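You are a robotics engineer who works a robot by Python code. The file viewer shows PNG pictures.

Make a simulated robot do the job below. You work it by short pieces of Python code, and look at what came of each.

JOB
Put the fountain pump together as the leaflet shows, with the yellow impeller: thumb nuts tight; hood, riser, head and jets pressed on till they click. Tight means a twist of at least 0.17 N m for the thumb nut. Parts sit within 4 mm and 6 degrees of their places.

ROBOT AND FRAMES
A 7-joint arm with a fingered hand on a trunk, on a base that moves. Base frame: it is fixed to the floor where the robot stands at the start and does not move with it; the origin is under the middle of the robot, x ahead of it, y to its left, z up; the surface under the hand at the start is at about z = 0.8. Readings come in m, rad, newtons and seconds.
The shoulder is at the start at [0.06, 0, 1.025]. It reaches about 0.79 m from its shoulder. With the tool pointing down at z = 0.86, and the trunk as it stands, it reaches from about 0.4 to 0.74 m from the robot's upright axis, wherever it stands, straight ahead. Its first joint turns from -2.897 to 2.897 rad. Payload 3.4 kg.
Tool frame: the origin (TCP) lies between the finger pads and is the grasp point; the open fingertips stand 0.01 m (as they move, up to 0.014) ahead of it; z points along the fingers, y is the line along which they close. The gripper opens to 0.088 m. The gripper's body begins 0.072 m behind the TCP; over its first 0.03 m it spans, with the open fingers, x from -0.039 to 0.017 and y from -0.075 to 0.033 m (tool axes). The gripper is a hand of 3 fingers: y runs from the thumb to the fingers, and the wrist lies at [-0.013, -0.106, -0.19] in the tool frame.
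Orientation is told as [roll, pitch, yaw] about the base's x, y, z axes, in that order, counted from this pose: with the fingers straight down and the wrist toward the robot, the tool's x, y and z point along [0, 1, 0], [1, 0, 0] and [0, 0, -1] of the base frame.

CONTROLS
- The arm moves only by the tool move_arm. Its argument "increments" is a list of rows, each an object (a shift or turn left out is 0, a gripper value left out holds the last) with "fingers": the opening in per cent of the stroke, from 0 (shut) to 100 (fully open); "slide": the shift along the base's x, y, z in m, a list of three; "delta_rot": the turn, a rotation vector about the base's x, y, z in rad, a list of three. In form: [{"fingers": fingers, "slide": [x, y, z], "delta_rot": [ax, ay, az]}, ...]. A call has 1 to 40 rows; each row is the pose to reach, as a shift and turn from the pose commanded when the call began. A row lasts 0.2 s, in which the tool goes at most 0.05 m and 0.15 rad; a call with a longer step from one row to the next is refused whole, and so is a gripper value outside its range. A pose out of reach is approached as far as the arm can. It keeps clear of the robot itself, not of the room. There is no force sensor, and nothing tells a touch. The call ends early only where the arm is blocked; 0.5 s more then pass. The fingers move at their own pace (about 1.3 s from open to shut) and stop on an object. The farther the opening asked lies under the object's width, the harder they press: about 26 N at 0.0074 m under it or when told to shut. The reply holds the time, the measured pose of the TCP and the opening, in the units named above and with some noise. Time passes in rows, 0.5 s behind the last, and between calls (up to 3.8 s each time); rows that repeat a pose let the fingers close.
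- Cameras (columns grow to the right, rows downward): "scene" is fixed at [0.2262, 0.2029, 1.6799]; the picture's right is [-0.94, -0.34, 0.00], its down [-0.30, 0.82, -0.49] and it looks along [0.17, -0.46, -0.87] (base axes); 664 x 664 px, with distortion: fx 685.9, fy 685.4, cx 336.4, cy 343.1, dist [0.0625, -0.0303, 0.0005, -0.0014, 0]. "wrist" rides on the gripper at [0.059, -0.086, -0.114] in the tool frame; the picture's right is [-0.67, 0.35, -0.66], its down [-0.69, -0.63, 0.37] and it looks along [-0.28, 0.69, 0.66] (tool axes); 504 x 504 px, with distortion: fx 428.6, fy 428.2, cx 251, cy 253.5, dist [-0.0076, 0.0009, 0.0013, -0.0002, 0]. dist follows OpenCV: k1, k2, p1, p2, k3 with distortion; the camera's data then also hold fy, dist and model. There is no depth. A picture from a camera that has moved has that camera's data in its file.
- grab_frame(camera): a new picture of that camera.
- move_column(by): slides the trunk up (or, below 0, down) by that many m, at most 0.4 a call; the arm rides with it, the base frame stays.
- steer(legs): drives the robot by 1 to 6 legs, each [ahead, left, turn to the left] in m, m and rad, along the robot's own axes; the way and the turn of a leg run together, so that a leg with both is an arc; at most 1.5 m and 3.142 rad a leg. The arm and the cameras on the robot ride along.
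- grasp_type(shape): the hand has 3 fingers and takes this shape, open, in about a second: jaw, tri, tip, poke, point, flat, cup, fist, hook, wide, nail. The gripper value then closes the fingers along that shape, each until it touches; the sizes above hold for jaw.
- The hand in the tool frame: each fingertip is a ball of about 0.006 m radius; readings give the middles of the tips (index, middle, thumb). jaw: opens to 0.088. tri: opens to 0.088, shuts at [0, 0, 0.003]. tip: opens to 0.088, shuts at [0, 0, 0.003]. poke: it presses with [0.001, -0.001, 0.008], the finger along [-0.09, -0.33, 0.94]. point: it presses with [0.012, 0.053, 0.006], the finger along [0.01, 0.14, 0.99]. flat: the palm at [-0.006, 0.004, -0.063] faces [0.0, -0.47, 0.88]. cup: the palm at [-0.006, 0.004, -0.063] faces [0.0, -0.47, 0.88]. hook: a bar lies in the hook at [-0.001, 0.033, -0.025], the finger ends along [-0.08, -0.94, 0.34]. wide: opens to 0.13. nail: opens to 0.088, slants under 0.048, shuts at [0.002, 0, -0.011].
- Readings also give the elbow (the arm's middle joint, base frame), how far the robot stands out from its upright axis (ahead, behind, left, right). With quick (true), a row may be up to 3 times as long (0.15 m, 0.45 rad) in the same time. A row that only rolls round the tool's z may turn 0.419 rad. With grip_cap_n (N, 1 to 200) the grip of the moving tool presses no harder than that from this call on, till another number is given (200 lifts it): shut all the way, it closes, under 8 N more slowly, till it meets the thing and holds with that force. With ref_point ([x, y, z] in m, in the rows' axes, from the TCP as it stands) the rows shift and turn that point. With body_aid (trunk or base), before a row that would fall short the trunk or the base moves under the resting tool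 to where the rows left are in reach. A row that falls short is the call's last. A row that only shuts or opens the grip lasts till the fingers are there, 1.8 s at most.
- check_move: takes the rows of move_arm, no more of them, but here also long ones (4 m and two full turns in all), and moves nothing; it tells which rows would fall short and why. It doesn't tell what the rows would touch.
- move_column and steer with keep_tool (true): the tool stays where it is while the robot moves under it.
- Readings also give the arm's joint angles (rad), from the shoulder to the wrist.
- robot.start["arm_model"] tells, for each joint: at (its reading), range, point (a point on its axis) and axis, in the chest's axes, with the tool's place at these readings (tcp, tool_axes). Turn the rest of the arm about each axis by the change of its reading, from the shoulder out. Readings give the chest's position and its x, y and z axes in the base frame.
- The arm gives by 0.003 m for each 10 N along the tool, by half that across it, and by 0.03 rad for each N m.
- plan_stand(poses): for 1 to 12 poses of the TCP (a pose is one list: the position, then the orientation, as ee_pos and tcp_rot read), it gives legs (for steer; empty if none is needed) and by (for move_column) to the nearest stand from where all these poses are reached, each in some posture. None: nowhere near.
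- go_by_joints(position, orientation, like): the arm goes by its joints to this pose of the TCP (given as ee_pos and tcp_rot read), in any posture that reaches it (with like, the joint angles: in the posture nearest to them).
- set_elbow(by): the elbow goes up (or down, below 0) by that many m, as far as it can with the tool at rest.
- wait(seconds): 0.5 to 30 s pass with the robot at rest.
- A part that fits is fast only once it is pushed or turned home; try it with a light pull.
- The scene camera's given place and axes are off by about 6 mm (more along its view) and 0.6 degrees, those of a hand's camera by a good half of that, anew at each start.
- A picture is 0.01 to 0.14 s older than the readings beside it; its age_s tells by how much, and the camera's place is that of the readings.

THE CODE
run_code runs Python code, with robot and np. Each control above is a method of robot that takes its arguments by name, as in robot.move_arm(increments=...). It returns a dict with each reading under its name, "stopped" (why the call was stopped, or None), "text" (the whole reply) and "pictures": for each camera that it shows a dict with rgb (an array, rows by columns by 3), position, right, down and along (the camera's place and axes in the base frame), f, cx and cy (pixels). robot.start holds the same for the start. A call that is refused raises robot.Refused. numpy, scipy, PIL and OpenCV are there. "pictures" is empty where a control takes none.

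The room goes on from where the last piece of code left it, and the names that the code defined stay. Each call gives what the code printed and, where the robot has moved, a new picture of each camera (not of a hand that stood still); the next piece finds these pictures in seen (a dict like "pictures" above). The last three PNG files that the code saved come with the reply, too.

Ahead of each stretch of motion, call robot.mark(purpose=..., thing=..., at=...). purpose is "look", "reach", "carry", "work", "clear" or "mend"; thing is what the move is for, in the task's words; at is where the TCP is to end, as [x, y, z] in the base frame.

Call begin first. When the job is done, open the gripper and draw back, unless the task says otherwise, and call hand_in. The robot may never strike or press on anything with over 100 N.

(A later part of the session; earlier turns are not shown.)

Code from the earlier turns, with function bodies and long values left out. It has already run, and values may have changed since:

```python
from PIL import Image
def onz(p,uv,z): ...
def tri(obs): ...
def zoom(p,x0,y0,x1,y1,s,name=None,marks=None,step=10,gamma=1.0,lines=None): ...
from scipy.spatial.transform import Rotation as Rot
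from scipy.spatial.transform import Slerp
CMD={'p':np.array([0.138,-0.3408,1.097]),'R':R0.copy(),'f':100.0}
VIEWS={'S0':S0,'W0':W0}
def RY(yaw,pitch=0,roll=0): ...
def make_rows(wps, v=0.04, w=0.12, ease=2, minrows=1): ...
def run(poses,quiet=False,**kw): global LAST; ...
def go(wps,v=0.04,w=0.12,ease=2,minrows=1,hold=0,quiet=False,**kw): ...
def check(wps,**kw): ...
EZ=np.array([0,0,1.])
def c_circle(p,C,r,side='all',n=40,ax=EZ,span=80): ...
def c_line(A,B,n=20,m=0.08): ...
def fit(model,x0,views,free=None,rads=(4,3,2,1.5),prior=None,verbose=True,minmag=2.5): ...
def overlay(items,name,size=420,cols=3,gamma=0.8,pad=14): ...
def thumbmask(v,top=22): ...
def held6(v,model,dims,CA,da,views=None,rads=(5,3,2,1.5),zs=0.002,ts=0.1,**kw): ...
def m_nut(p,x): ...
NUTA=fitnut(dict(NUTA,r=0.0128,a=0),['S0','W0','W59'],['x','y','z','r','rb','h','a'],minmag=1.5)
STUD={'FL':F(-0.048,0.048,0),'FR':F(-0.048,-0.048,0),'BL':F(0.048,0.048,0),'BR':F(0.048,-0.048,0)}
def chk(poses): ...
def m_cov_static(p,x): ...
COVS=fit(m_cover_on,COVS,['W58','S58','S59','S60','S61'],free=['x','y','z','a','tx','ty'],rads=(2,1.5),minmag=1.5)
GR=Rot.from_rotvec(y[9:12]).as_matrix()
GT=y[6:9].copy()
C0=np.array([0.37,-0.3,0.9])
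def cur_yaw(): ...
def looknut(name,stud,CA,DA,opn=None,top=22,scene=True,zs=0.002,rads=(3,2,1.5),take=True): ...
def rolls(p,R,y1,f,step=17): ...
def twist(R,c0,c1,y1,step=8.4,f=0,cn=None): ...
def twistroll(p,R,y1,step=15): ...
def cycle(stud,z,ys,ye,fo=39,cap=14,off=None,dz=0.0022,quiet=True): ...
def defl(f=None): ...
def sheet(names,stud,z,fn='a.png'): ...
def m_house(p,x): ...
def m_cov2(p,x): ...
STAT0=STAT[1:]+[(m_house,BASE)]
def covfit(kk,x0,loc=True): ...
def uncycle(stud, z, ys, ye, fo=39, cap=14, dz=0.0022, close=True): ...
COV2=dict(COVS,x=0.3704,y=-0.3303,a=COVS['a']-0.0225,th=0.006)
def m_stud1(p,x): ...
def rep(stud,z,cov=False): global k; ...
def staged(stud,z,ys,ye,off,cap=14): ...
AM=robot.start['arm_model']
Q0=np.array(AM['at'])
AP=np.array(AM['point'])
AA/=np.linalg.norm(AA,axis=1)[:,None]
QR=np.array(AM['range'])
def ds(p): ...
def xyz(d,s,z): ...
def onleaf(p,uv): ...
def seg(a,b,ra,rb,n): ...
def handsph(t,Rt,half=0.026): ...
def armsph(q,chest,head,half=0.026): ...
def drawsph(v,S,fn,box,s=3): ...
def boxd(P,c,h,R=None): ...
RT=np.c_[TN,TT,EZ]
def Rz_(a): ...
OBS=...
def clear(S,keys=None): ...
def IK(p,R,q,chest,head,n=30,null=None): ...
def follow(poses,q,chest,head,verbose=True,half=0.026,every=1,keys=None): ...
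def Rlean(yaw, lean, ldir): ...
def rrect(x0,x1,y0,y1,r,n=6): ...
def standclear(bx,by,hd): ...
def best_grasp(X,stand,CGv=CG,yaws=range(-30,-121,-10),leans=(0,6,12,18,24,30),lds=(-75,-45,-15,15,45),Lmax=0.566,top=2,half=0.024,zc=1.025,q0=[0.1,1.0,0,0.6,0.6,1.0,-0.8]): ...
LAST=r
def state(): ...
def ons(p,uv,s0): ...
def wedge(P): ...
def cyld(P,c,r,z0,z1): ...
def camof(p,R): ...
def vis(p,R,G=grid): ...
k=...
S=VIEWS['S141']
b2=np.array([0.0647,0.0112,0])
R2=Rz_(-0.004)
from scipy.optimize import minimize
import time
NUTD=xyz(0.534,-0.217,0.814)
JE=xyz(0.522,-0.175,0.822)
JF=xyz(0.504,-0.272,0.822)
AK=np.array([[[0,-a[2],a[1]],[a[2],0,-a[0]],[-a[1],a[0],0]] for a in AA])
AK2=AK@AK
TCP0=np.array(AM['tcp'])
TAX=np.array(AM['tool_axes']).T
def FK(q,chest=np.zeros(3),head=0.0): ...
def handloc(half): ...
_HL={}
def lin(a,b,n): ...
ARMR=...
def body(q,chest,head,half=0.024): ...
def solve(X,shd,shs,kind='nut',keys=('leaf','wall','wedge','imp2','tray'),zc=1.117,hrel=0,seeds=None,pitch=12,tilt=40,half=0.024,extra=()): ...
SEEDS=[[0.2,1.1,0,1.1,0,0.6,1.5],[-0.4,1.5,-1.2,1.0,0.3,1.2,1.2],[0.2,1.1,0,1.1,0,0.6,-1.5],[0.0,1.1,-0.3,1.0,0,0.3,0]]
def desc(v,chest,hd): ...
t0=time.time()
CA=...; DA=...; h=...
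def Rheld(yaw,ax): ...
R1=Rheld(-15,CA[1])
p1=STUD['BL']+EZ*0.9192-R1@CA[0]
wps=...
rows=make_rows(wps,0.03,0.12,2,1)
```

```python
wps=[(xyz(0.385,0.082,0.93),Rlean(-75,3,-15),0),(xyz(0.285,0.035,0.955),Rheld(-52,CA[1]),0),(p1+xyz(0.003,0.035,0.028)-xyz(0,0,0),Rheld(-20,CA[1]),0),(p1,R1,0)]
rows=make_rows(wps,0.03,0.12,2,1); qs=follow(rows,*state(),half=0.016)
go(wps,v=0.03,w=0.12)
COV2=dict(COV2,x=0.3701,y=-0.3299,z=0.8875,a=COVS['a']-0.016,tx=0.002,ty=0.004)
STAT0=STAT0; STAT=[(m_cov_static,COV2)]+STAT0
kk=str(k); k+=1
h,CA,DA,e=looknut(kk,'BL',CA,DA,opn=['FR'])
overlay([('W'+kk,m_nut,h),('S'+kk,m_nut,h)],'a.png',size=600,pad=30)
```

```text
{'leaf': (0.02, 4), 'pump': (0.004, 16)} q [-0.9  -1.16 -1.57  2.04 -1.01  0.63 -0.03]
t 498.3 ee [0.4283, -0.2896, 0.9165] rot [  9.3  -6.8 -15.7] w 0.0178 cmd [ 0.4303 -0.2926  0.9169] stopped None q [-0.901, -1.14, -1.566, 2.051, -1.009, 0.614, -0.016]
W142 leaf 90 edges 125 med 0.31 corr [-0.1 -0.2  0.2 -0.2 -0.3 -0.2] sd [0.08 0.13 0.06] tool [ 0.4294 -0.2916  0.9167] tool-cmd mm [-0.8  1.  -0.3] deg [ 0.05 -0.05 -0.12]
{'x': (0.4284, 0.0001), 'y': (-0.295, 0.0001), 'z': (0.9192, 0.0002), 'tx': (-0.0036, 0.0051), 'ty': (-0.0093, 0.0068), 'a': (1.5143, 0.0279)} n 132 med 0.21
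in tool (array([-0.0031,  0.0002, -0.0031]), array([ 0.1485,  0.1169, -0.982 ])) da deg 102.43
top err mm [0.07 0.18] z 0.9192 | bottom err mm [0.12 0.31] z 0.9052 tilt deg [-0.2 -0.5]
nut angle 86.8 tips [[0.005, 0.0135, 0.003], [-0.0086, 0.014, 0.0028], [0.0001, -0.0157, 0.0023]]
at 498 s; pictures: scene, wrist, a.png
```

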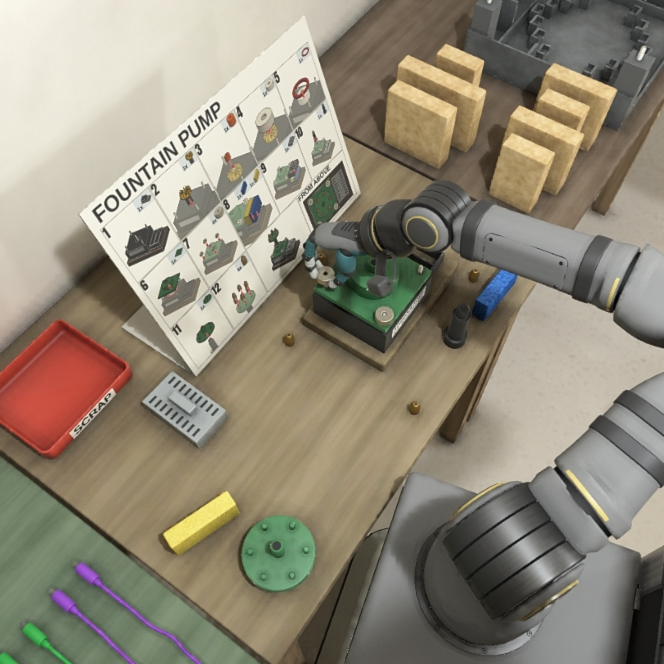

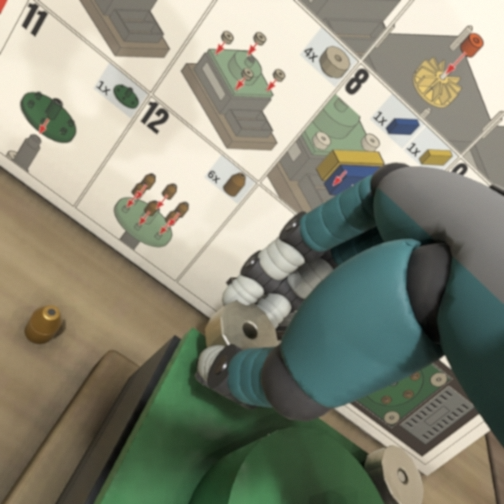

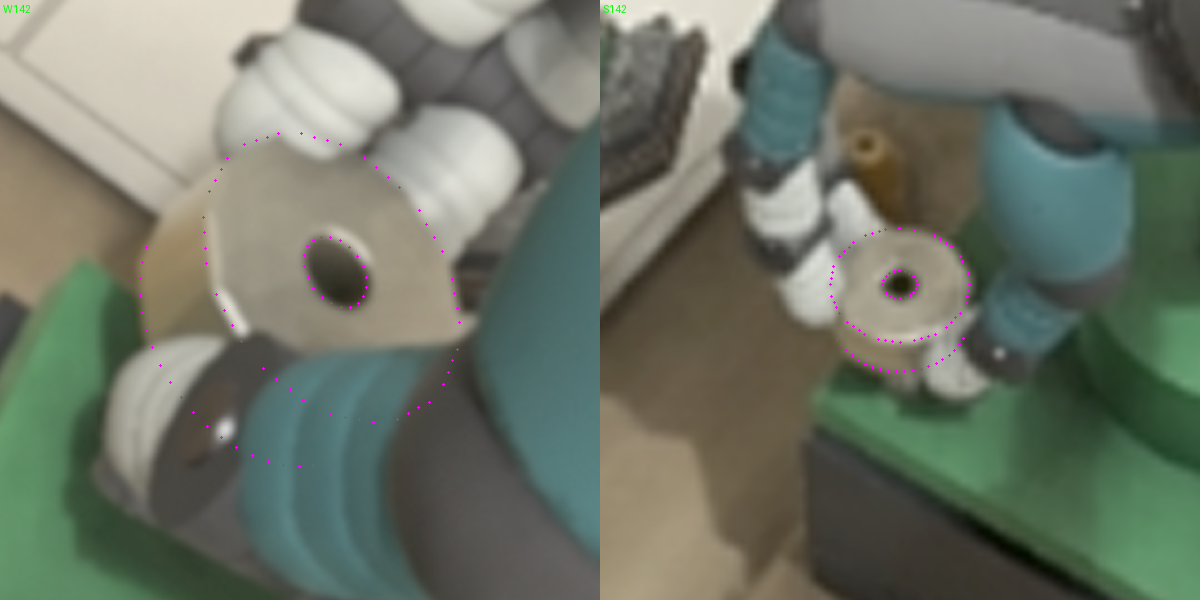

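```python
c0=CMD['p']+CMD['R']@CA[0]+np.array([-0.0001,-0.0003,0]); R=CMD['R']
poses=[(c0-EZ*dz-R@CA[0],R,0) for dz in (0.002,0.004,0.0055)]+twist(R,c0-EZ*0.0055,c0-EZ*0.0085,cur_yaw()-9,step=5,cn=CA[0])
run(poses)
kk=str(k); k+=1
h,CA,DA,e=looknut(kk,'BL',CA,DA,opn=['FR'])
overlay([('W'+kk,m_nut,h),('S'+kk,m_nut,h)],'a.png',size=600,pad=30)
```

```text
t 500.1 ee [0.4289, -0.2908, 0.9066] rot [  9.   -6.6 -24.3] w 0.0179 cmd [ 0.4307 -0.2931  0.9084] stopped None q [-0.892, -0.967, -1.635, 2.128, -1.075, 0.445, 0.236]
W143 leaf 90 edges 125 med 0.35 corr [ 0.3  0.2 -0.2  0.6  0.5 -0.7] sd [0.07 0.12 0.05] tool [ 0.4293 -0.2925  0.9077] tool-cmd mm [-1.4  0.6 -0.7] deg [-0.1   0.32  0.22]
{'x': (0.4275, 0.0002), 'y': (-0.2954, 0.0002), 'z': (0.9107, 0.0002), 'tx': (0.0029, 0.005), 'ty': (-0.0193, 0.0059), 'a': (1.435, 0.032)} n 133 med 0.23
in tool (array([-0.0029, -0.0001, -0.0035]), array([ 0.1371,  0.1234, -0.9828])) da deg 106.51
top err mm [-0.85 -0.23] z 0.9107 | bottom err mm [-0.89  0.04] z 0.8967 tilt deg [ 0.2 -1.1]
nut angle 82.2 tips [[0.005, 0.0135, 0.003], [-0.0086, 0.014, 0.0028], [0.0001, -0.0157, 0.0023]]
at 500 s; pictures: scene, wrist, a.png
```

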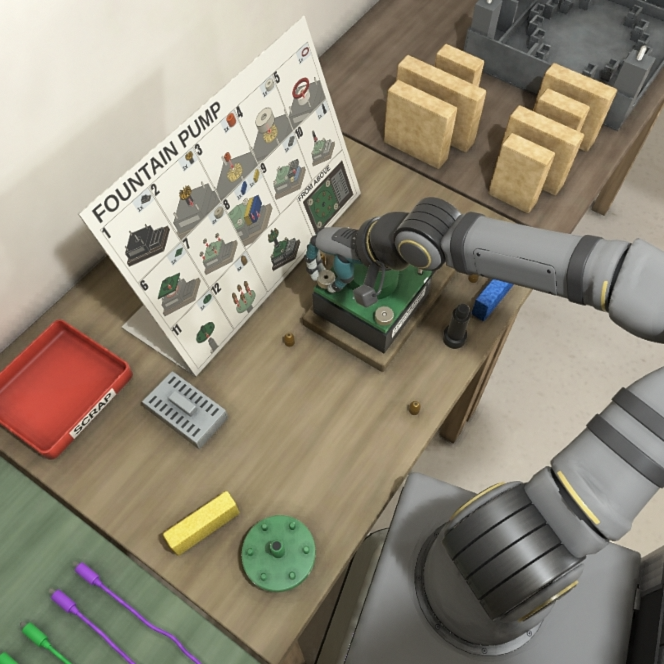

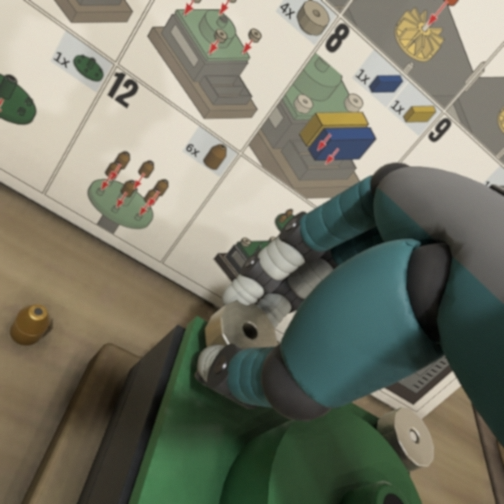

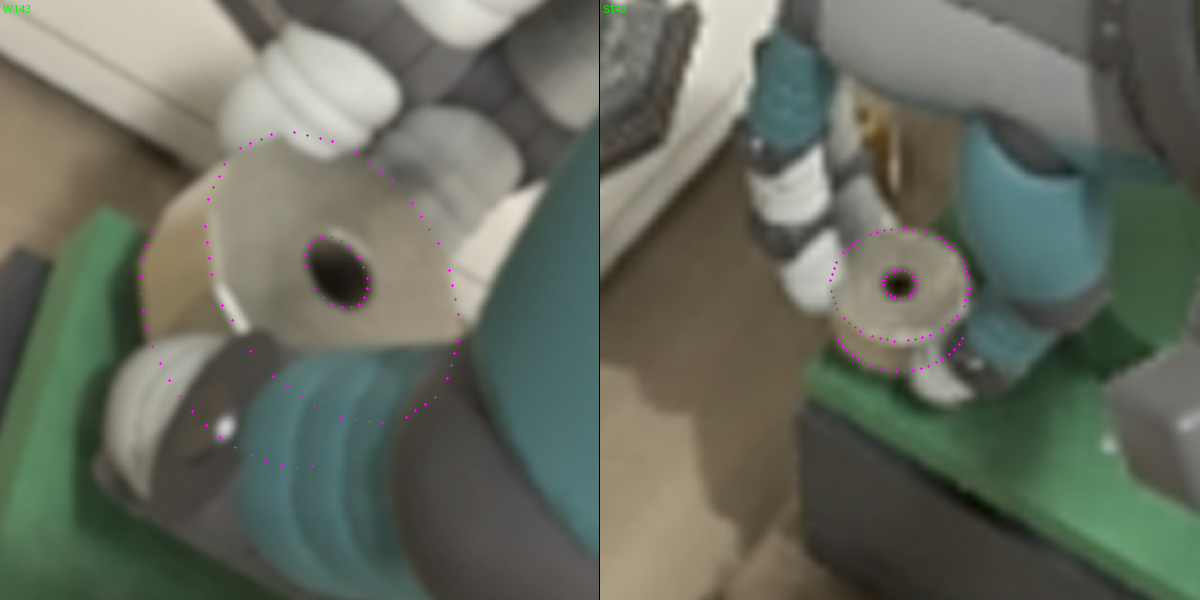

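```python
c0=CMD['p']+CMD['R']@CA[0]; R=CMD['R']; c1=c0+np.array([0.0006,0.0,-0.0060])
first=[((c0*(1-s)+c1*s)-R@CA[0],R,0) for s in (0.35,0.7,1.0)]+twist(R,c1,c1-EZ*0.0003,-95,step=8,cn=CA[0])
q,ch,hd=state(); qs=follow(first,q,ch,hd,half=0.016,keys=['leaf','riser','yel','head']); print(np.round(np.array(qs)[::2],2))
pm=STUD['BL']+EZ*0.9036
q=qs[-1]
for c in range(16):
    poses=[(pm,RY(y)) for y in list(np.linspace(-95,0,12))+list(np.linspace(0,-102,12))]
    qs=np.array(follow(poses,q,ch,hd,verbose=False,keys=['leaf'])); q=qs[-1]
    if c in (0,1,5,15): print(c,'start',np.round(qs[11],2),'end',np.round(q,2),'max step',np.round(np.abs(np.diff(qs,axis=0)).max(0),2),'elbow',np.round(FK(qs[11],ch,hd)[0][3],2),np.round(FK(q,ch,hd)[0][3],2))
# hand against the dome over yaw
DOME=lambda P:cyld(P,np.array([0.3701,-0.3299,0]),0.0344,0.88,0.9141)
for y in (10,5,0,-5,-95,-100,-105,-110):
    print(y,[round(float((DOME(np.array([c for c,r in S_]))-np.array([r for c,r in S_])).min()),4) for S_ in [handsph(STUD['BL']+EZ*0.8995,RY(y),hf) for hf in (0.015,0.0235)]],end='; ')
print()
for st_,ys in (('FL',(88,-9)),('BR',(74,-24))):
    for y in ys: print(st_,y,[round(float((DOME(np.array([c for c,r in S_]))-np.array([r for c,r in S_])).min()),4) for S_ in [handsph(STUD[st_]+EZ*0.8995,RY(y),hf) for hf in (0.015,0.0235)]],end='; ')
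```

```text
{} q [-1.98 -0.26 -2.51  2.16  1.77 -0.74 -0.95]
[[-0.9  -0.97 -1.64  2.12 -1.08  0.44  0.23]
 [-0.91 -0.97 -1.66  2.12 -1.09  0.43  0.24]
 [-0.95 -0.64 -1.77  2.2  -1.15  0.21  0.66]
 [-1.67 -0.16 -2.52  2.26 -0.88 -0.04  0.95]
 [-1.83 -0.14 -2.57  2.27  1.46 -0.24 -1.1 ]
 [-1.92 -0.19 -2.53  2.23  1.66 -0.52 -1.04]
 [-1.98 -0.26 -2.51  2.16  1.77 -0.74 -0.95]]
row 10 short 0.0182
row 11 short 0.0556
row 12 short 0.0556
row 13 short 0.013
0 start [-1.05 -1.47 -1.39  1.94  1.77 -1.08 -3.  ] end [-1.46 -1.08 -1.62  1.96  1.43 -1.64 -1.11] max step [0.2  0.52 0.22 0.07 0.33 0.42 0.35] elbow [ 0.02 -0.23  1.06] [ 0.13 -0.22  1.15]
row 10 short 0.0162
row 11 short 0.0556
row 12 short 0.0556
row 13 short 0.013
1 start [-1.05 -1.47 -1.39  1.94  1.77 -1.08 -3.  ] end [-1.46 -1.08 -1.62  1.96  1.43 -1.64 -1.11] max step [0.07 0.08 0.03 0.07 0.1  0.1  0.25] elbow [ 0.02 -0.23  1.06] [ 0.13 -0.22  1.15]
row 10 short 0.0162
row 11 short 0.0556
row 12 short 0.0556
row 13 short 0.013
row 10 short 0.0162
row 11 short 0.0556
row 12 short 0.0556
row 13 short 0.013
row 10 short 0.0162
row 11 short 0.0556
row 12 short 0.0556
row 13 short 0.013
row 10 short 0.0162
row 11 short 0.0556
row 12 short 0.0556
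row 13 short 0.013
5 start [-1.05 -1.47 -1.39  1.94  1.77 -1.08 -3.  ] end [-1.46 -1.08 -1.62  1.96  1.43 -1.64 -1.11] max step [0.07 0.08 0.03 0.07 0.1  0.1  0.25] elbow [ 0.02 -0.23  1.06] [ 0.13 -0.22  1.15]
row 10 short 0.0162
row 11 short 0.0556
row 12 short 0.0556
row 13 short 0.013
row 10 short 0.0162
row 11 short 0.0556
row 12 short 0.0556
row 13 short 0.013
row 10 short 0.0162
row 11 short 0.0556
row 12 short 0.0556
row 13 short 0.013
row 10 short 0.0162
row 11 short 0.0556
row 12 short 0.0556
row 13 short 0.013
row 10 short 0.0162
row 11 short 0.0556
row 12 short 0.0556
row 13 short 0.013
row 10 short 0.0162
row 11 short 0.0556
row 12 short 0.0556
row 13 short 0.013
row 10 short 0.0162
row 11 short 0.0556
row 12 short 0.0556
row 13 short 0.013
row 10 short 0.0162
row 11 short 0.0556
row 12 short 0.0556
row 13 short 0.013
row 10 short 0.0162
row 11 short 0.0556
row 12 short 0.0556
row 13 short 0.013
row 10 short 0.0162
row 11 short 0.0556
row 12 short 0.0556
row 13 short 0.013
15 start [-1.05 -1.47 -1.39  1.94  1.77 -1.08 -3.  ] end [-1.46 -1.08 -1.62  1.96  1.43 -1.64 -1.11] max step [0.07 0.08 0.03 0.07 0.1  0.1  0.25] elbow [ 0.02 -0.23  1.06] [ 0.13 -0.22  1.15]
10 [0.0045, -0.0004]; 5 [0.0057, 0.0012]; 0 [0.007, 0.0031]; -5 [0.0086, 0.0051]; -95 [0.0054, 0.0045]; -100 [0.0035, 0.0021]; -105 [0.0019, 0.0002]; -110 [0.0006, -0.0016]; 
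FL 88 [0.0074, 0.0037]; FL -9 [0.0034, 0.0022]; BR 74 [0.0054, 0.0038]; BR -24 [0.0087, 0.0052];
at 500 s; pictures: none, as the robot has not moved
```

```python
first=[((c0*(1-s)+c1*s)-R@CA[0],R,0) for s in (0.35,0.7,1.0)]+twist(R,c1,c1-EZ*0.0001,-36,step=6,cn=CA[0])
q,ch,hd=state(); qs=follow(first,q,ch,hd,half=0.016,keys=['leaf']); print(np.round(qs[-1],2))
def simcyc(q,stud,y0,ys,ye,ch,hd,n=16,R0=None):
    pm=STUD[stud]+EZ*0.902
    if R0 is not None:
        sl=Slerp([0,1],Rot.from_matrix([R0,RY(y0)])); q=follow([(pm,sl(s).as_matrix()) for s in (0.3,0.6,1)],q,ch,hd,verbose=False,keys=['leaf'])[-1]
    for c in range(n):
        poses=[(pm,RY(y)) for y in list(np.linspace(y0 if c==0 else ye,ys,14))+list(np.linspace(ys,ye,14))]
        qs=np.array(follow(poses,q,ch,hd,verbose=False,keys=['leaf'])); q=qs[-1]
        if c in (0,1,n-1): print(c,'start',np.round(qs[13],2),'end',np.round(q,2),'max step',np.round(np.abs(np.diff(qs,axis=0)).max(0),2),'min|q6|',round(np.abs(qs[:,5]).min(),2),'elbow',np.round(FK(qs[13],ch,hd)[0][3],2),np.round(FK(q,ch,hd)[0][3],2))
    return q
simcyc(qs[-1],'BL',-25,3,-99,ch,hd,R0=first[-1][1],n=8)
```

```text
{} q [-0.95 -0.65 -1.77  2.2  -1.15  0.21  0.64]
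[-0.95 -0.65 -1.77  2.2  -1.15  0.21  0.64]
0 start [-1.03 -1.19 -1.58  1.91 -0.99  0.82 -0.38] end [-1.72 -0.46 -2.17  1.98 -1.23  1.05  1.94] max step [0.1  0.14 0.08 0.06 0.04 0.12 0.23] min|q6| 0.4 elbow [ 0.03 -0.21  1.12] [ 0.17 -0.12  1.25]
1 start [-1.03 -1.18 -1.59  1.91 -0.97  0.81 -0.39] end [-1.74 -0.45 -2.2   1.98 -1.22  1.03  1.94] max step [0.11 0.14 0.09 0.06 0.05 0.12 0.23] min|q6| 0.37 elbow [ 0.03 -0.21  1.12] [ 0.17 -0.11  1.25]
7 start [-1.04 -1.05 -1.66  1.91 -0.8   0.73 -0.49] end [-1.99 -0.35 -2.5   1.98 -1.09  0.93  1.88] max step [0.21 0.15 0.19 0.06 0.13 0.12 0.3 ] min|q6| 0.26 elbow [ 0.04 -0.2   1.15] [ 0.19 -0.08  1.26]
at 500 s; pictures: none, as the robot has not moved
```

```python
robot.mark(purpose='work',thing='third thumb nut (back left)',at=[0.428,-0.294,0.900])
run(first)
kk=str(k); k+=1
h,CA,DA,e=looknut(kk,'BL',CA,DA,opn=['FR'])
if h['z']<0.9068:
    z=0.9058; OFFC=np.array([-0.0008,0.0004,-0.0004]); pm=STUD['BL']+EZ*(z-0.0022)-OFFC; p=CMD['p']; R=CMD['R']
    sl=Slerp([0,1],Rot.from_matrix([R,RY(-20)]))
    poses=[(p,R,40)]+[(p*(1-s)+pm*s,sl(s).as_matrix(),40) for s in (0.2,0.6,1.0)]+rolls(pm,RY(-20),3,40,step=12); R=poses[-1][1]
    poses+=[(pm,R,40),(pm,R,0),(pm,R,0)]+twistroll(pm,R,-97)
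    r=run(poses,grip_cap_n=14); h=rep('BL',z-0.0003)
```

```text
t 501.7 ee [0.4312, -0.2913, 0.902] rot [  9.1  -6.8 -35.8] w 0.0174 cmd [ 0.4318 -0.2935  0.9023] stopped None q [-0.951, -0.634, -1.761, 2.208, -1.148, 0.202, 0.651]
W144 leaf 90 edges 121 med 0.39 corr [-0.   0.4 -0.1  0.1  1.   2.1] sd [0.06 0.11 0.05] tool [ 0.4313 -0.2924  0.9026] tool-cmd mm [-0.5  1.1  0.3] deg [-0.18  0.1   0.34]
{'x': (0.428, 0.0002), 'y': (-0.2947, 0.0002), 'z': (0.9063, 0.0003), 'tx': (-0.0058, 0.0047), 'ty': (-0.0182, 0.0042), 'a': (1.2881, 0.034)} n 124 med 0.27
in tool (array([-0.0032, -0.0009, -0.0044]), array([ 0.1357,  0.1234, -0.983 ])) da deg 109.44
top err mm [-0.32  0.41] z 0.9063 | bottom err mm [-0.24  0.66] z 0.8923 tilt deg [-0.3 -1. ]
nut angle 73.8 tips [[0.0058, 0.0122, 0.0036], [-0.0082, 0.0121, 0.0033], [0.0001, -0.0157, 0.0023]]
t 508.0 ee [0.4282, -0.2934, 0.9023] rot [ -0.4  -0.1 -96.8] w 0.0172 cmd [ 0.4291 -0.2955  0.904 ] stopped None q [-1.682, -0.466, -2.124, 1.998, -1.258, 1.047, 1.923]
{'z': 0.9052, 'a': 0.1072} a deg 6.1 score 0.564
   145 t 508.0 defl 0.6 tip x [ 6.6 -9.2  0.1] y [ 15.2  13.7 -15.7] tool-cmd [ 0.1  0.3 -1.3] yaw lag 0.32 in tool [-0.9  0.  -2.5]
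at 508 s; pictures: scene, wrist
```

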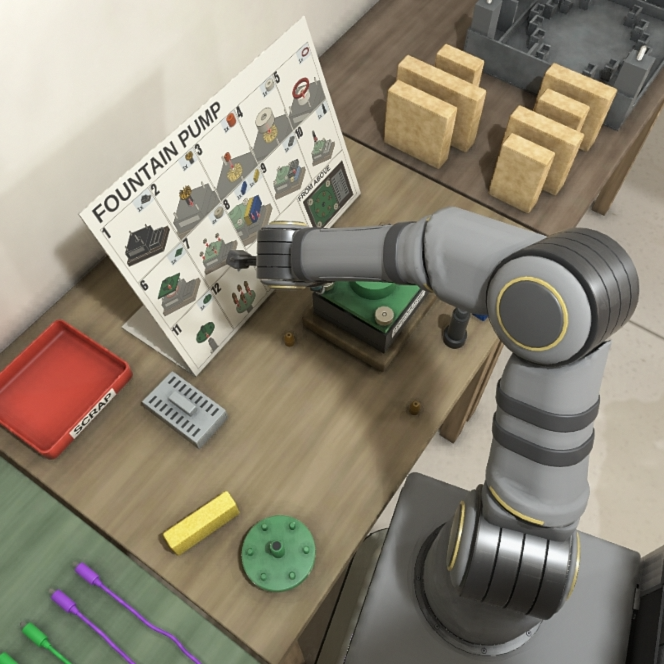

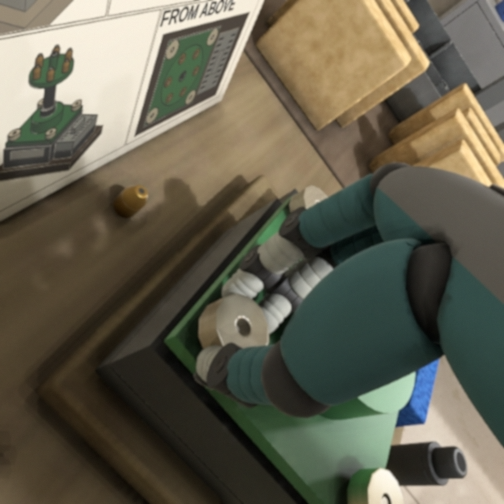

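```python
OFFC=np.array([-0.0003,0.0003,-0.0008]); z=0.9055
for i in range(12):
    r=cycle('BL',z,3,-98,off=OFFC); z-=0.00027; h=rep('BL',z); print('      q',np.round(LAST['joint angles'],2))
    if r['stopped'] or 'short' in r['text'] or abs(defl())>3.2 or LAST['joint angles'][2]<-2.42: break
sheet([str(j) for j in range(k-3,k)],'BL',z,'a.png')
```

```text
{'z': 0.9049, 'a': -0.004} a deg 29.8 score 0.552
   146 t 514.1 defl -0.5 tip x [ 4.5 -9.2  0.1] y [ 14.5  13.7 -15.3] tool-cmd [ 1.3  0.1 -1.5] yaw lag 0.41 in tool [-1.6  0.  -2.3]
      q [-1.71 -0.46 -2.15  1.99 -1.25  1.05  1.94]
{'z': 0.9046, 'a': 0.257} a deg 14.7 score 0.603
   147 t 520.5 defl 0.3 tip x [ 6.1 -9.2  0.2] y [ 14.9  12.6 -16.5] tool-cmd [-0.2 -0.1 -1.6] yaw lag -0.01 in tool [-0.2 -0.4 -2.4]
      q [-1.71 -0.45 -2.15  2.   -1.24  1.04  1.94]
{'z': 0.9043, 'a': 0.0911} a deg 5.2 score 0.657
   148 t 526.8 defl 0.2 tip x [  4.3 -10.5  -1.3] y [ 14.9  13.1 -14.3] tool-cmd [ 0.1  1.  -0.4] yaw lag 0.19 in tool [-0.3  0.8 -1.1]
      q [-1.72 -0.44 -2.17  2.   -1.23  1.03  1.93]
{'z': 0.9041, 'a': 0.1342} a deg 7.7 score 0.538
   149 t 532.8 defl 1.7 tip x [  4.7 -10.5  -2.6] y [ 14.3  13.1 -14.8] tool-cmd [ 1.   0.3 -1.1] yaw lag 0.13 in tool [-1.3  0.1 -1.9]
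      q [-1.74 -0.45 -2.19  1.99 -1.23  1.03  1.93]
{'z': 0.9039, 'a': 0.1105} a deg 6.3 score 0.579
   150 t 538.7 defl 0.0 tip x [ 4.5 -9.4 -0.5] y [ 14.2  11.9 -16.7] tool-cmd [-0.  -0.1 -1.2] yaw lag 0.23 in tool [-0.3 -0.4 -2. ]
      q [-1.74 -0.44 -2.19  1.99 -1.23  1.03  1.93]
{'z': 0.9036, 'a': 0.5917} a deg 3.9 score 0.616
   151 t 544.9 defl -0.2 tip x [ 5.2 -9.4  0.1] y [ 15.7  11.9 -16.4] tool-cmd [-0.2 -0.3 -1.3] yaw lag 0.22 in tool [-0.2 -0.6 -2.1]
      q [-1.75 -0.43 -2.21  1.99 -1.21  1.02  1.92]
{'z': 0.9033, 'a': -0.1014} a deg 24.2 score 0.568
   152 t 551.0 defl 0.1 tip x [  6.3 -10.1   0. ] y [ 14.5  13.6 -15.7] tool-cmd [ 0.7  0.3 -1.1] yaw lag 0.08 in tool [-1.   0.2 -1.9]
      q [-1.73 -0.45 -2.18  1.99 -1.23  1.04  1.94]
{'z': 0.9031, 'a': 0.2648} a deg 15.2 score 0.535
   153 t 557.1 defl -0.7 tip x [  4.4 -10.9  -0.5] y [ 12.1  14.2 -16.1] tool-cmd [ 1.  -0.3 -1.3] yaw lag 0.22 in tool [-1.4 -0.4 -2.2]
      q [-1.73 -0.44 -2.18  2.   -1.23  1.02  1.94]
{'z': 0.902, 'a': 0.2083} a deg 11.9 score 0.624
   154 t 562.9 defl 0.4 tip x [ 6.1 -8.7  0.3] y [ 13.1  11.3 -16.3] tool-cmd [-0.7 -0.3 -1.3] yaw lag 0.17 in tool [ 0.3 -0.7 -1.3]
      q [-1.74 -0.44 -2.19  2.   -1.23  1.02  1.94]
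{'z': 0.9023, 'a': 0.4946} a deg 28.3 score 0.65
   155 t 569.0 defl -0.6 tip x [ 4.6 -9.6  0.1] y [ 15.3  12.  -15.2] tool-cmd [-0.   0.8 -1.1] yaw lag 0.05 in tool [-0.2  0.5 -1.8]
      q [-1.75 -0.43 -2.2   2.   -1.22  1.02  1.93]
{'z': 0.9022, 'a': 0.3715} a deg 21.3 score 0.608
   156 t 575.3 defl 1.3 tip x [ 6.1 -9.  -0.7] y [ 13.8  12.  -15.2] tool-cmd [-1.2 -0.2 -0.7] yaw lag 0.16 in tool [ 0.8 -0.6 -1.5]
      q [-1.76 -0.42 -2.22  2.   -1.21  1.    1.93]
{'z': 0.9011, 'a': 0.0424} a deg 2.4 score 0.6
   157 t 581.5 defl 0.3 tip x [ 6.1 -9.   0.3] y [ 13.8  12.  -13.8] tool-cmd [-0.6  0.  -0.8] yaw lag 0.09 in tool [ 0.2 -0.3 -0.8]
      q [-1.74 -0.44 -2.19  2.   -1.23  1.02  1.94]
at 581 s; pictures: scene, wrist, a.png
```

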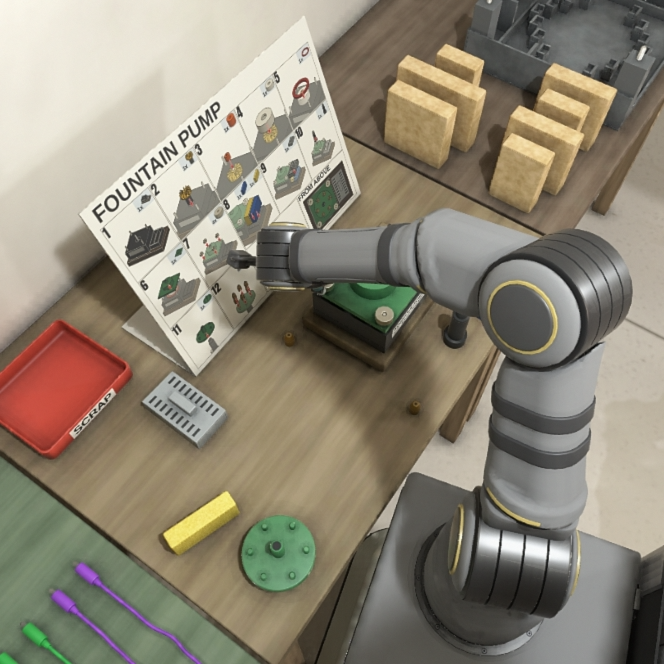

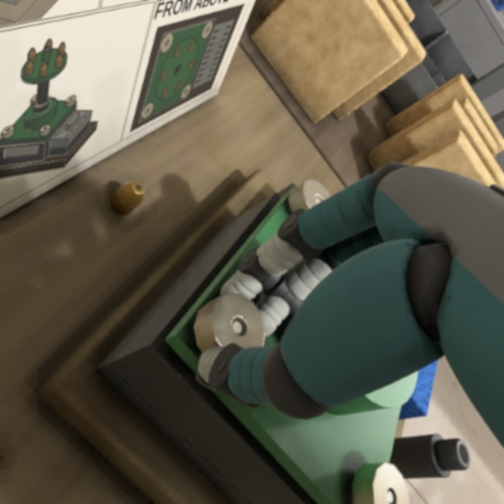

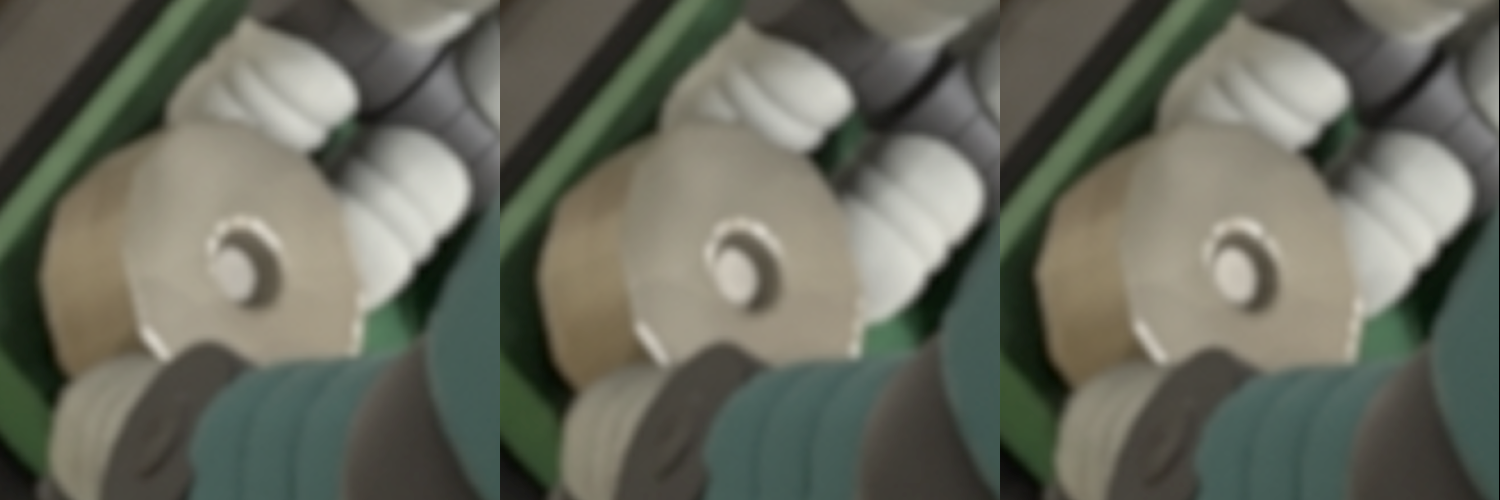

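```python
z=0.9021
for i in range(2):
    r=cycle('BL',z,3,-98,off=OFFC); z-=0.00027; h=rep('BL',z)
    if r['stopped'] or 'short' in r['text'] or abs(defl())>2.8: break
sheet([str(j) for j in range(k-3,k)],'BL',z,'a.png')
print(LAST['text'])
```

```text
{'z': 0.9016, 'a': 0.4004} a deg 22.9 score 0.679
   158 t 587.9 defl 1.6 tip x [ 4.9 -8.3 -1.3] y [ 14.3  12.5 -15.5] tool-cmd [-0.4  0.4 -1.3] yaw lag -0.1 in tool [ 0.1  0.1 -2.2]
{'z': 0.9017, 'a': 0.2967} a deg 17.0 score 0.653
   159 t 594.2 defl 0.7 tip x [ 4.9 -9.1 -0.8] y [ 14.3  12.5 -15.3] tool-cmd [-0.3  0.5 -1.5] yaw lag 0.2 in tool [ 0.1  0.2 -2.7]
t: 594.2
ee_pos: [0.4285, -0.294, 0.8992]
tcp_rot: [0.002, 0.0, -1.706]
gripper_width: 0.0172
shape: jaw
fingertips: [[0.0049, 0.0143, 0.0028], [-0.0091, 0.0125, 0.0034], [-0.0008, -0.0153, 0.0018]]
joint angles: [-1.737, -0.442, -2.192, 2.002, -1.234, 1.019, 1.941]
elbow: [0.1702, -0.1149, 1.251]
joints allow a turn about the tool's z of: [1.745, -4.363]
trunk travel left (down, up): [-0.498, 0.092]
robot x, y, heading: [0.0646, 0.0112, -0.004]
stands out: [0.455, 0.276, 0.265, 0.347]
chest position: [0.0647, 0.01, 1.0241]
chest axes: [[1.0, -0.0058, 0.0001], [0.0058, 1.0, 0.0], [-0.0001, 0.0, 1.0]]
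at 594 s; pictures: scene, wrist, a.png
```

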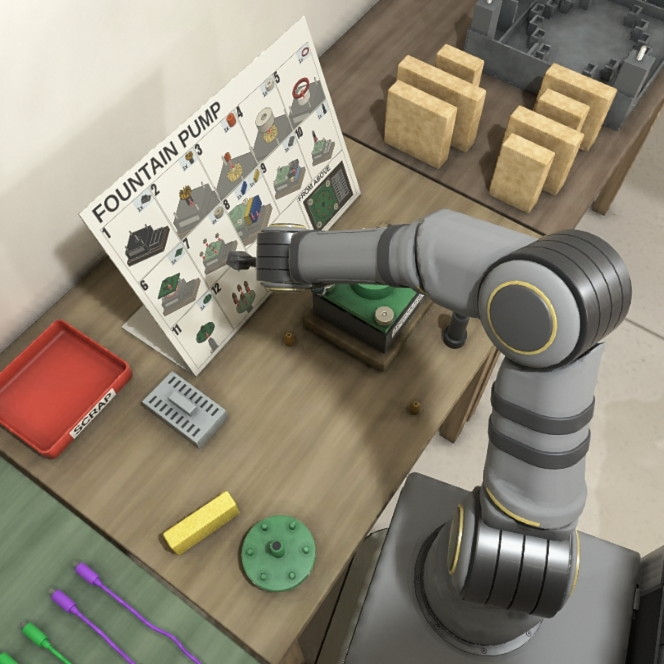

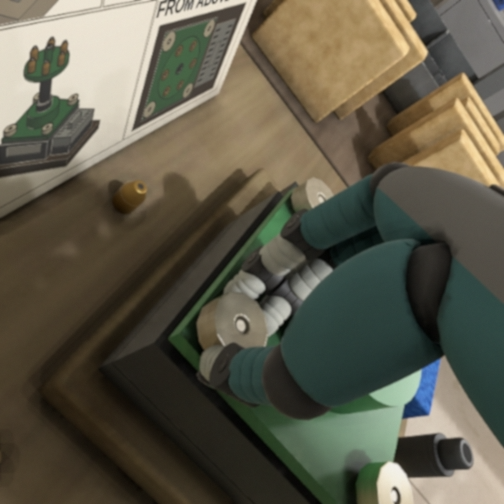

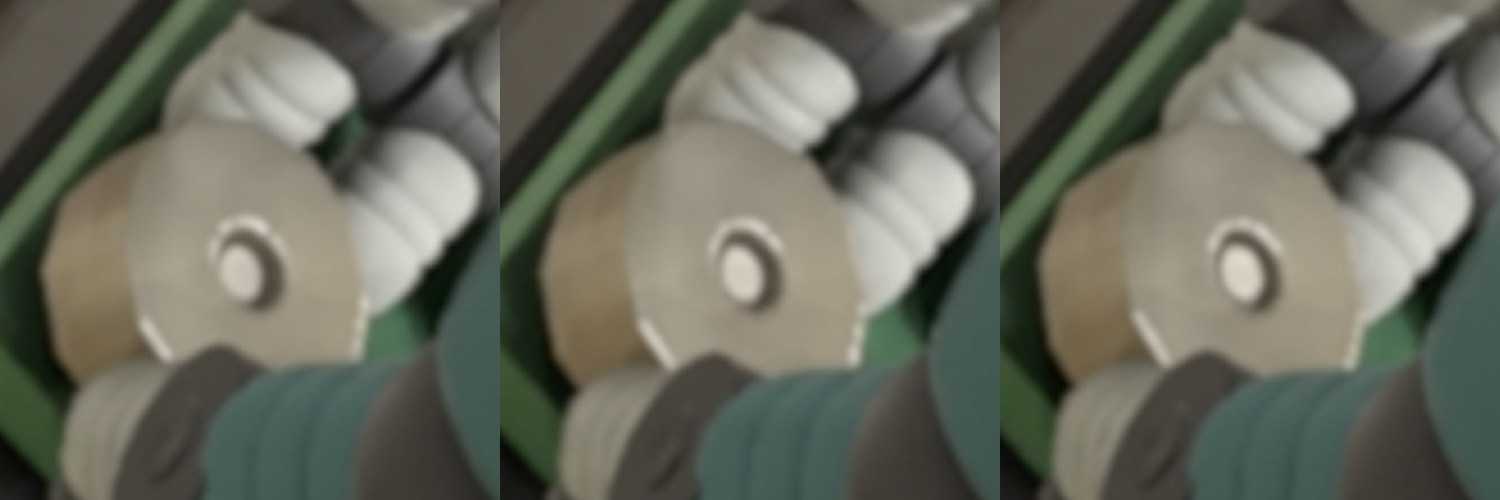

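```python
def robframe(p):
    r=p['rd']; b=r['robot x, y, heading']; Rb=Rz_(b[2]); o=np.array([b[0],b[1],0]); return lambda x,y,z: GR@(o+Rb@np.array([x,y,z])-C0)+C0+GT
def m_chest(p,x):
    F=robframe(p); return [c_line(F(0.15,x['yr'],0.872),F(x['x0'],x['yr'],0.872),30)]
def m_flange(p,x):
    F=robframe(p); return [c_circle(p,F(x['cx'],x['cy'],x['cz']),x['r'],'near',n=40,span=80)]
for v,x0 in (('S0',0.085),('S134',0.10),('S159',0.09),('S142',0.08),('S136',0.10)):
    if 'rd' not in VIEWS[v]: VIEWS[v]['rd']={'robot x, y, heading':[-0.0004,-0.0008,0]}
    y=fit(m_chest,dict(yr=-0.099,x0=x0),[v],free=['yr'],rads=(5,3,2))
f=fit(m_flange,dict(cx=0.061,cy=0,cz=0.874,r=0.07),['S0','S134','S159','S142','S141'],free=['cx','cy','r'],rads=(4,3,2))
def m_bout(p,x):
    F=robframe(p); a=np.radians(np.linspace(-90,0,14)); r=x['r']; pts=[F(x['xf']-r+r*np.cos(t),-x['w']+r+r*np.sin(t),x['z']) for t in a]
    return [c_line(pts[i],pts[i+1],2,0.25) for i in range(13)]+[c_line(F(x['xf'],-x['w']+r,x['z']),F(x['xf'],0.02,x['z']),20)]
bo=fit(m_bout,dict(xf=0.248,w=0.225,r=0.07,z=0.1),['S0','S134'],free=['xf','w','r','z'],rads=(6,4,3,2),prior={'z':(0.1,0.02)})
overlay([('S159',m_chest,y),('S159',m_flange,f),('S134',m_bout,bo)],'a.png',size=500,pad=20)
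print('head tube top',tri) 
```

```text
{'yr': (-0.0962, 0.0001)} n 30 med 0.09
{'yr': (-0.0976, 0.0001)} n 30 med 0.09
{'yr': (-0.0973, 0.0001)} n 30 med 0.09
{'yr': (-0.0978, 0.0001)} n 30 med 0.28
{'yr': (-0.0974, 0.0001)} n 23 med 0.15
{'cx': (0.0568, 0.0002), 'cy': (-0.0085, 0.0002), 'r': (0.0772, 0.0002)} n 153 med 0.74
{'xf': (0.2437, 0.0002), 'w': (0.2074, 0.0022), 'r': (0.0938, 0.001), 'z': (0.213, 0.0069)} n 93 med 0.19
head tube top <function tri at 0x7f66f0dac220>
at 594 s; pictures: a.png
```

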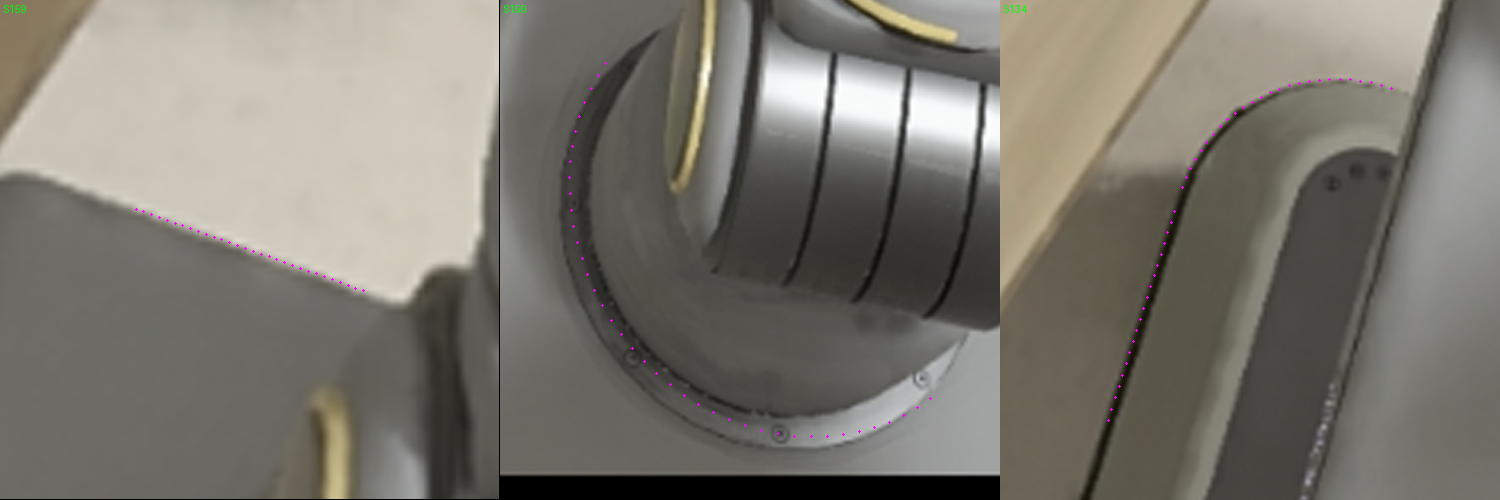

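```python
f=fit(m_flange,dict(cx=0.061,cy=0,cz=0.873,r=0.0765),['S159','S142','S141'],free=['cx','cy','r'],rads=(1.8,1.5))
im=Image.new('RGB',(1500,700)); im.paste(zoom(VIEWS['W62'],235,50,325,150,7,step=10,gamma=0.8),(0,0)); im.paste(zoom(VIEWS['S0'],230,505,330,605,7,step=10,gamma=0.8),(750,0)); im.save('a.png')
SEEDS2=[[0.12,1.11,-0.54,1.36,1.06,1.14,-2.55],[0.07,1.06,-0.14,1.32,-0.58,0.71,1.16],[0.3,0.9,0,1.5,0,0.3,0],[0.3,0.9,0.3,1.6,-2.0,-1.0,0.3],[0.3,0.9,0.3,1.6,2.0,-1.0,-0.8]]
cylF=lambda X,r,z1:(lambda P:cyld(P,X,r,0.8,z1))
oE,oF,oD=cylF(JE,0.0075,0.822),cylF(JF,0.0075,0.822),cylF(NUTD,0.0128,0.814)
for nm,X,pt,hf,ex in [('nutD',NUTD,12,0.023,()),('JE',JE,22,0.018,(oD,)),('JF',JF,22,0.018,(oD,))]:
    for shd in (0.11,0.14):
        for sd in SEEDS2[:2]:
            v,ch_,hd_=solve(X,shd,-0.05,seeds=[sd],pitch=pt,hrel=8,half=hf,extra=ex,tilt=25)
            print(nm,shd,None if v is None else desc(v,ch_,hd_))
```

```text
{'cx': (0.0615, 0.0001), 'cy': (0.001, 0.0002), 'r': (0.0738, 0.0001)} n 89 med 0.29
nutD 0.11 m 0.007 elbow [ 0.351 -0.096  1.209] wrist [ 0.522 -0.28   1.023] y [ 0.17  0.96 -0.21] z [ 0.03 -0.22 -0.98] q [ 0.25  1.1  -0.58  1.41  1.1   1.14 -2.55]
nutD 0.11 m 0.002 elbow [ 0.333 -0.041  1.255] wrist [ 0.506 -0.158  1.023] y [ 0.53 -0.82 -0.21] z [-0.2   0.11 -0.97] q [ 0.03  0.9  -0.45  1.75 -0.13  0.32  0.93]
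nutD 0.14 m 0.014 elbow [ 0.369 -0.104  1.233] wrist [ 0.514 -0.283  1.022] y [-0.07  0.98 -0.21] z [ 0.21 -0.19 -0.96] q [ 0.3   1.   -0.52  1.58  1.06  1.09 -2.95]
nutD 0.14 m 0.004 elbow [ 0.346 -0.068  1.279] wrist [ 0.498 -0.164  1.023] y [ 0.5  -0.84 -0.21] z [-0.15  0.15 -0.98] q [ 0.18  0.78 -0.3   1.91 -0.6   0.23  1.36]
JE 0.11 m 0.011 elbow [ 0.339 -0.073  1.243] wrist [ 0.519 -0.213  1.029] y [ 0.09  0.94 -0.32] z [ 0.03 -0.33 -0.94] q [ 0.17  0.95 -0.45  1.6   0.92  0.91 -2.5 ]
JE 0.11 m 0.003 elbow [ 0.325 -0.057  1.267] wrist [ 0.51  -0.1    1.019] y [ 0.71 -0.66 -0.23] z [-0.37 -0.07 -0.93] q [ 0.15  0.83 -0.13  1.78 -0.84  0.49  1.26]
JE 0.14 m 0.001 elbow [ 0.325 -0.196  1.232] wrist [ 0.53  -0.273  1.009] y [-0.09  0.99 -0.04] z [ 0.07 -0.03 -1.  ] q [ 0.84  0.99  0.24  1.52  0.38  1.   -2.48]
JE 0.14 m 0.011 elbow [ 0.356 -0.086  1.262] wrist [ 0.517 -0.217  1.029] y [ 0.51  0.79 -0.33] z [-0.21 -0.26 -0.94] q [ 0.25  0.86 -0.37  1.74 -2.21 -0.77  1.06]
JF 0.11 m -0.032 elbow [ 0.28  -0.225  1.02 ] wrist [ 0.495 -0.441  0.952] y [0.45 0.84 0.29] z [-0.15  0.4  -0.91] q [ 0.93  1.82 -0.11  0.08  0.9   1.85 -1.83]
JF 0.11 m -0.040 elbow [ 0.222 -0.249  1.245] wrist [ 0.405 -0.322  1.002] y [ 0.44  0.89 -0.1 ] z [ 0.33 -0.26 -0.91] q [ 1.26  0.94  0.44  1.77 -2.42 -0.49  0.35]
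JF 0.14 m -0.032 elbow [ 0.246 -0.233  1.273] wrist [ 0.421 -0.264  1.016] y [ 0.62 -0.75 -0.24] z [ 0.04  0.34 -0.94] q [ 1.27  0.82  0.52  2.    1.3  -0.2  -1.19]
JF 0.14 m -0.043 elbow [ 0.362 -0.095  1.25 ] wrist [ 0.376 -0.27   0.991] y [ 0.99 -0.09  0.12] z [ 0.11 -0.03 -0.99] q [ 0.25  0.93 -0.65  2.1  -0.87 -0.9   0.7 ]
at 594 s; pictures: a.png
```

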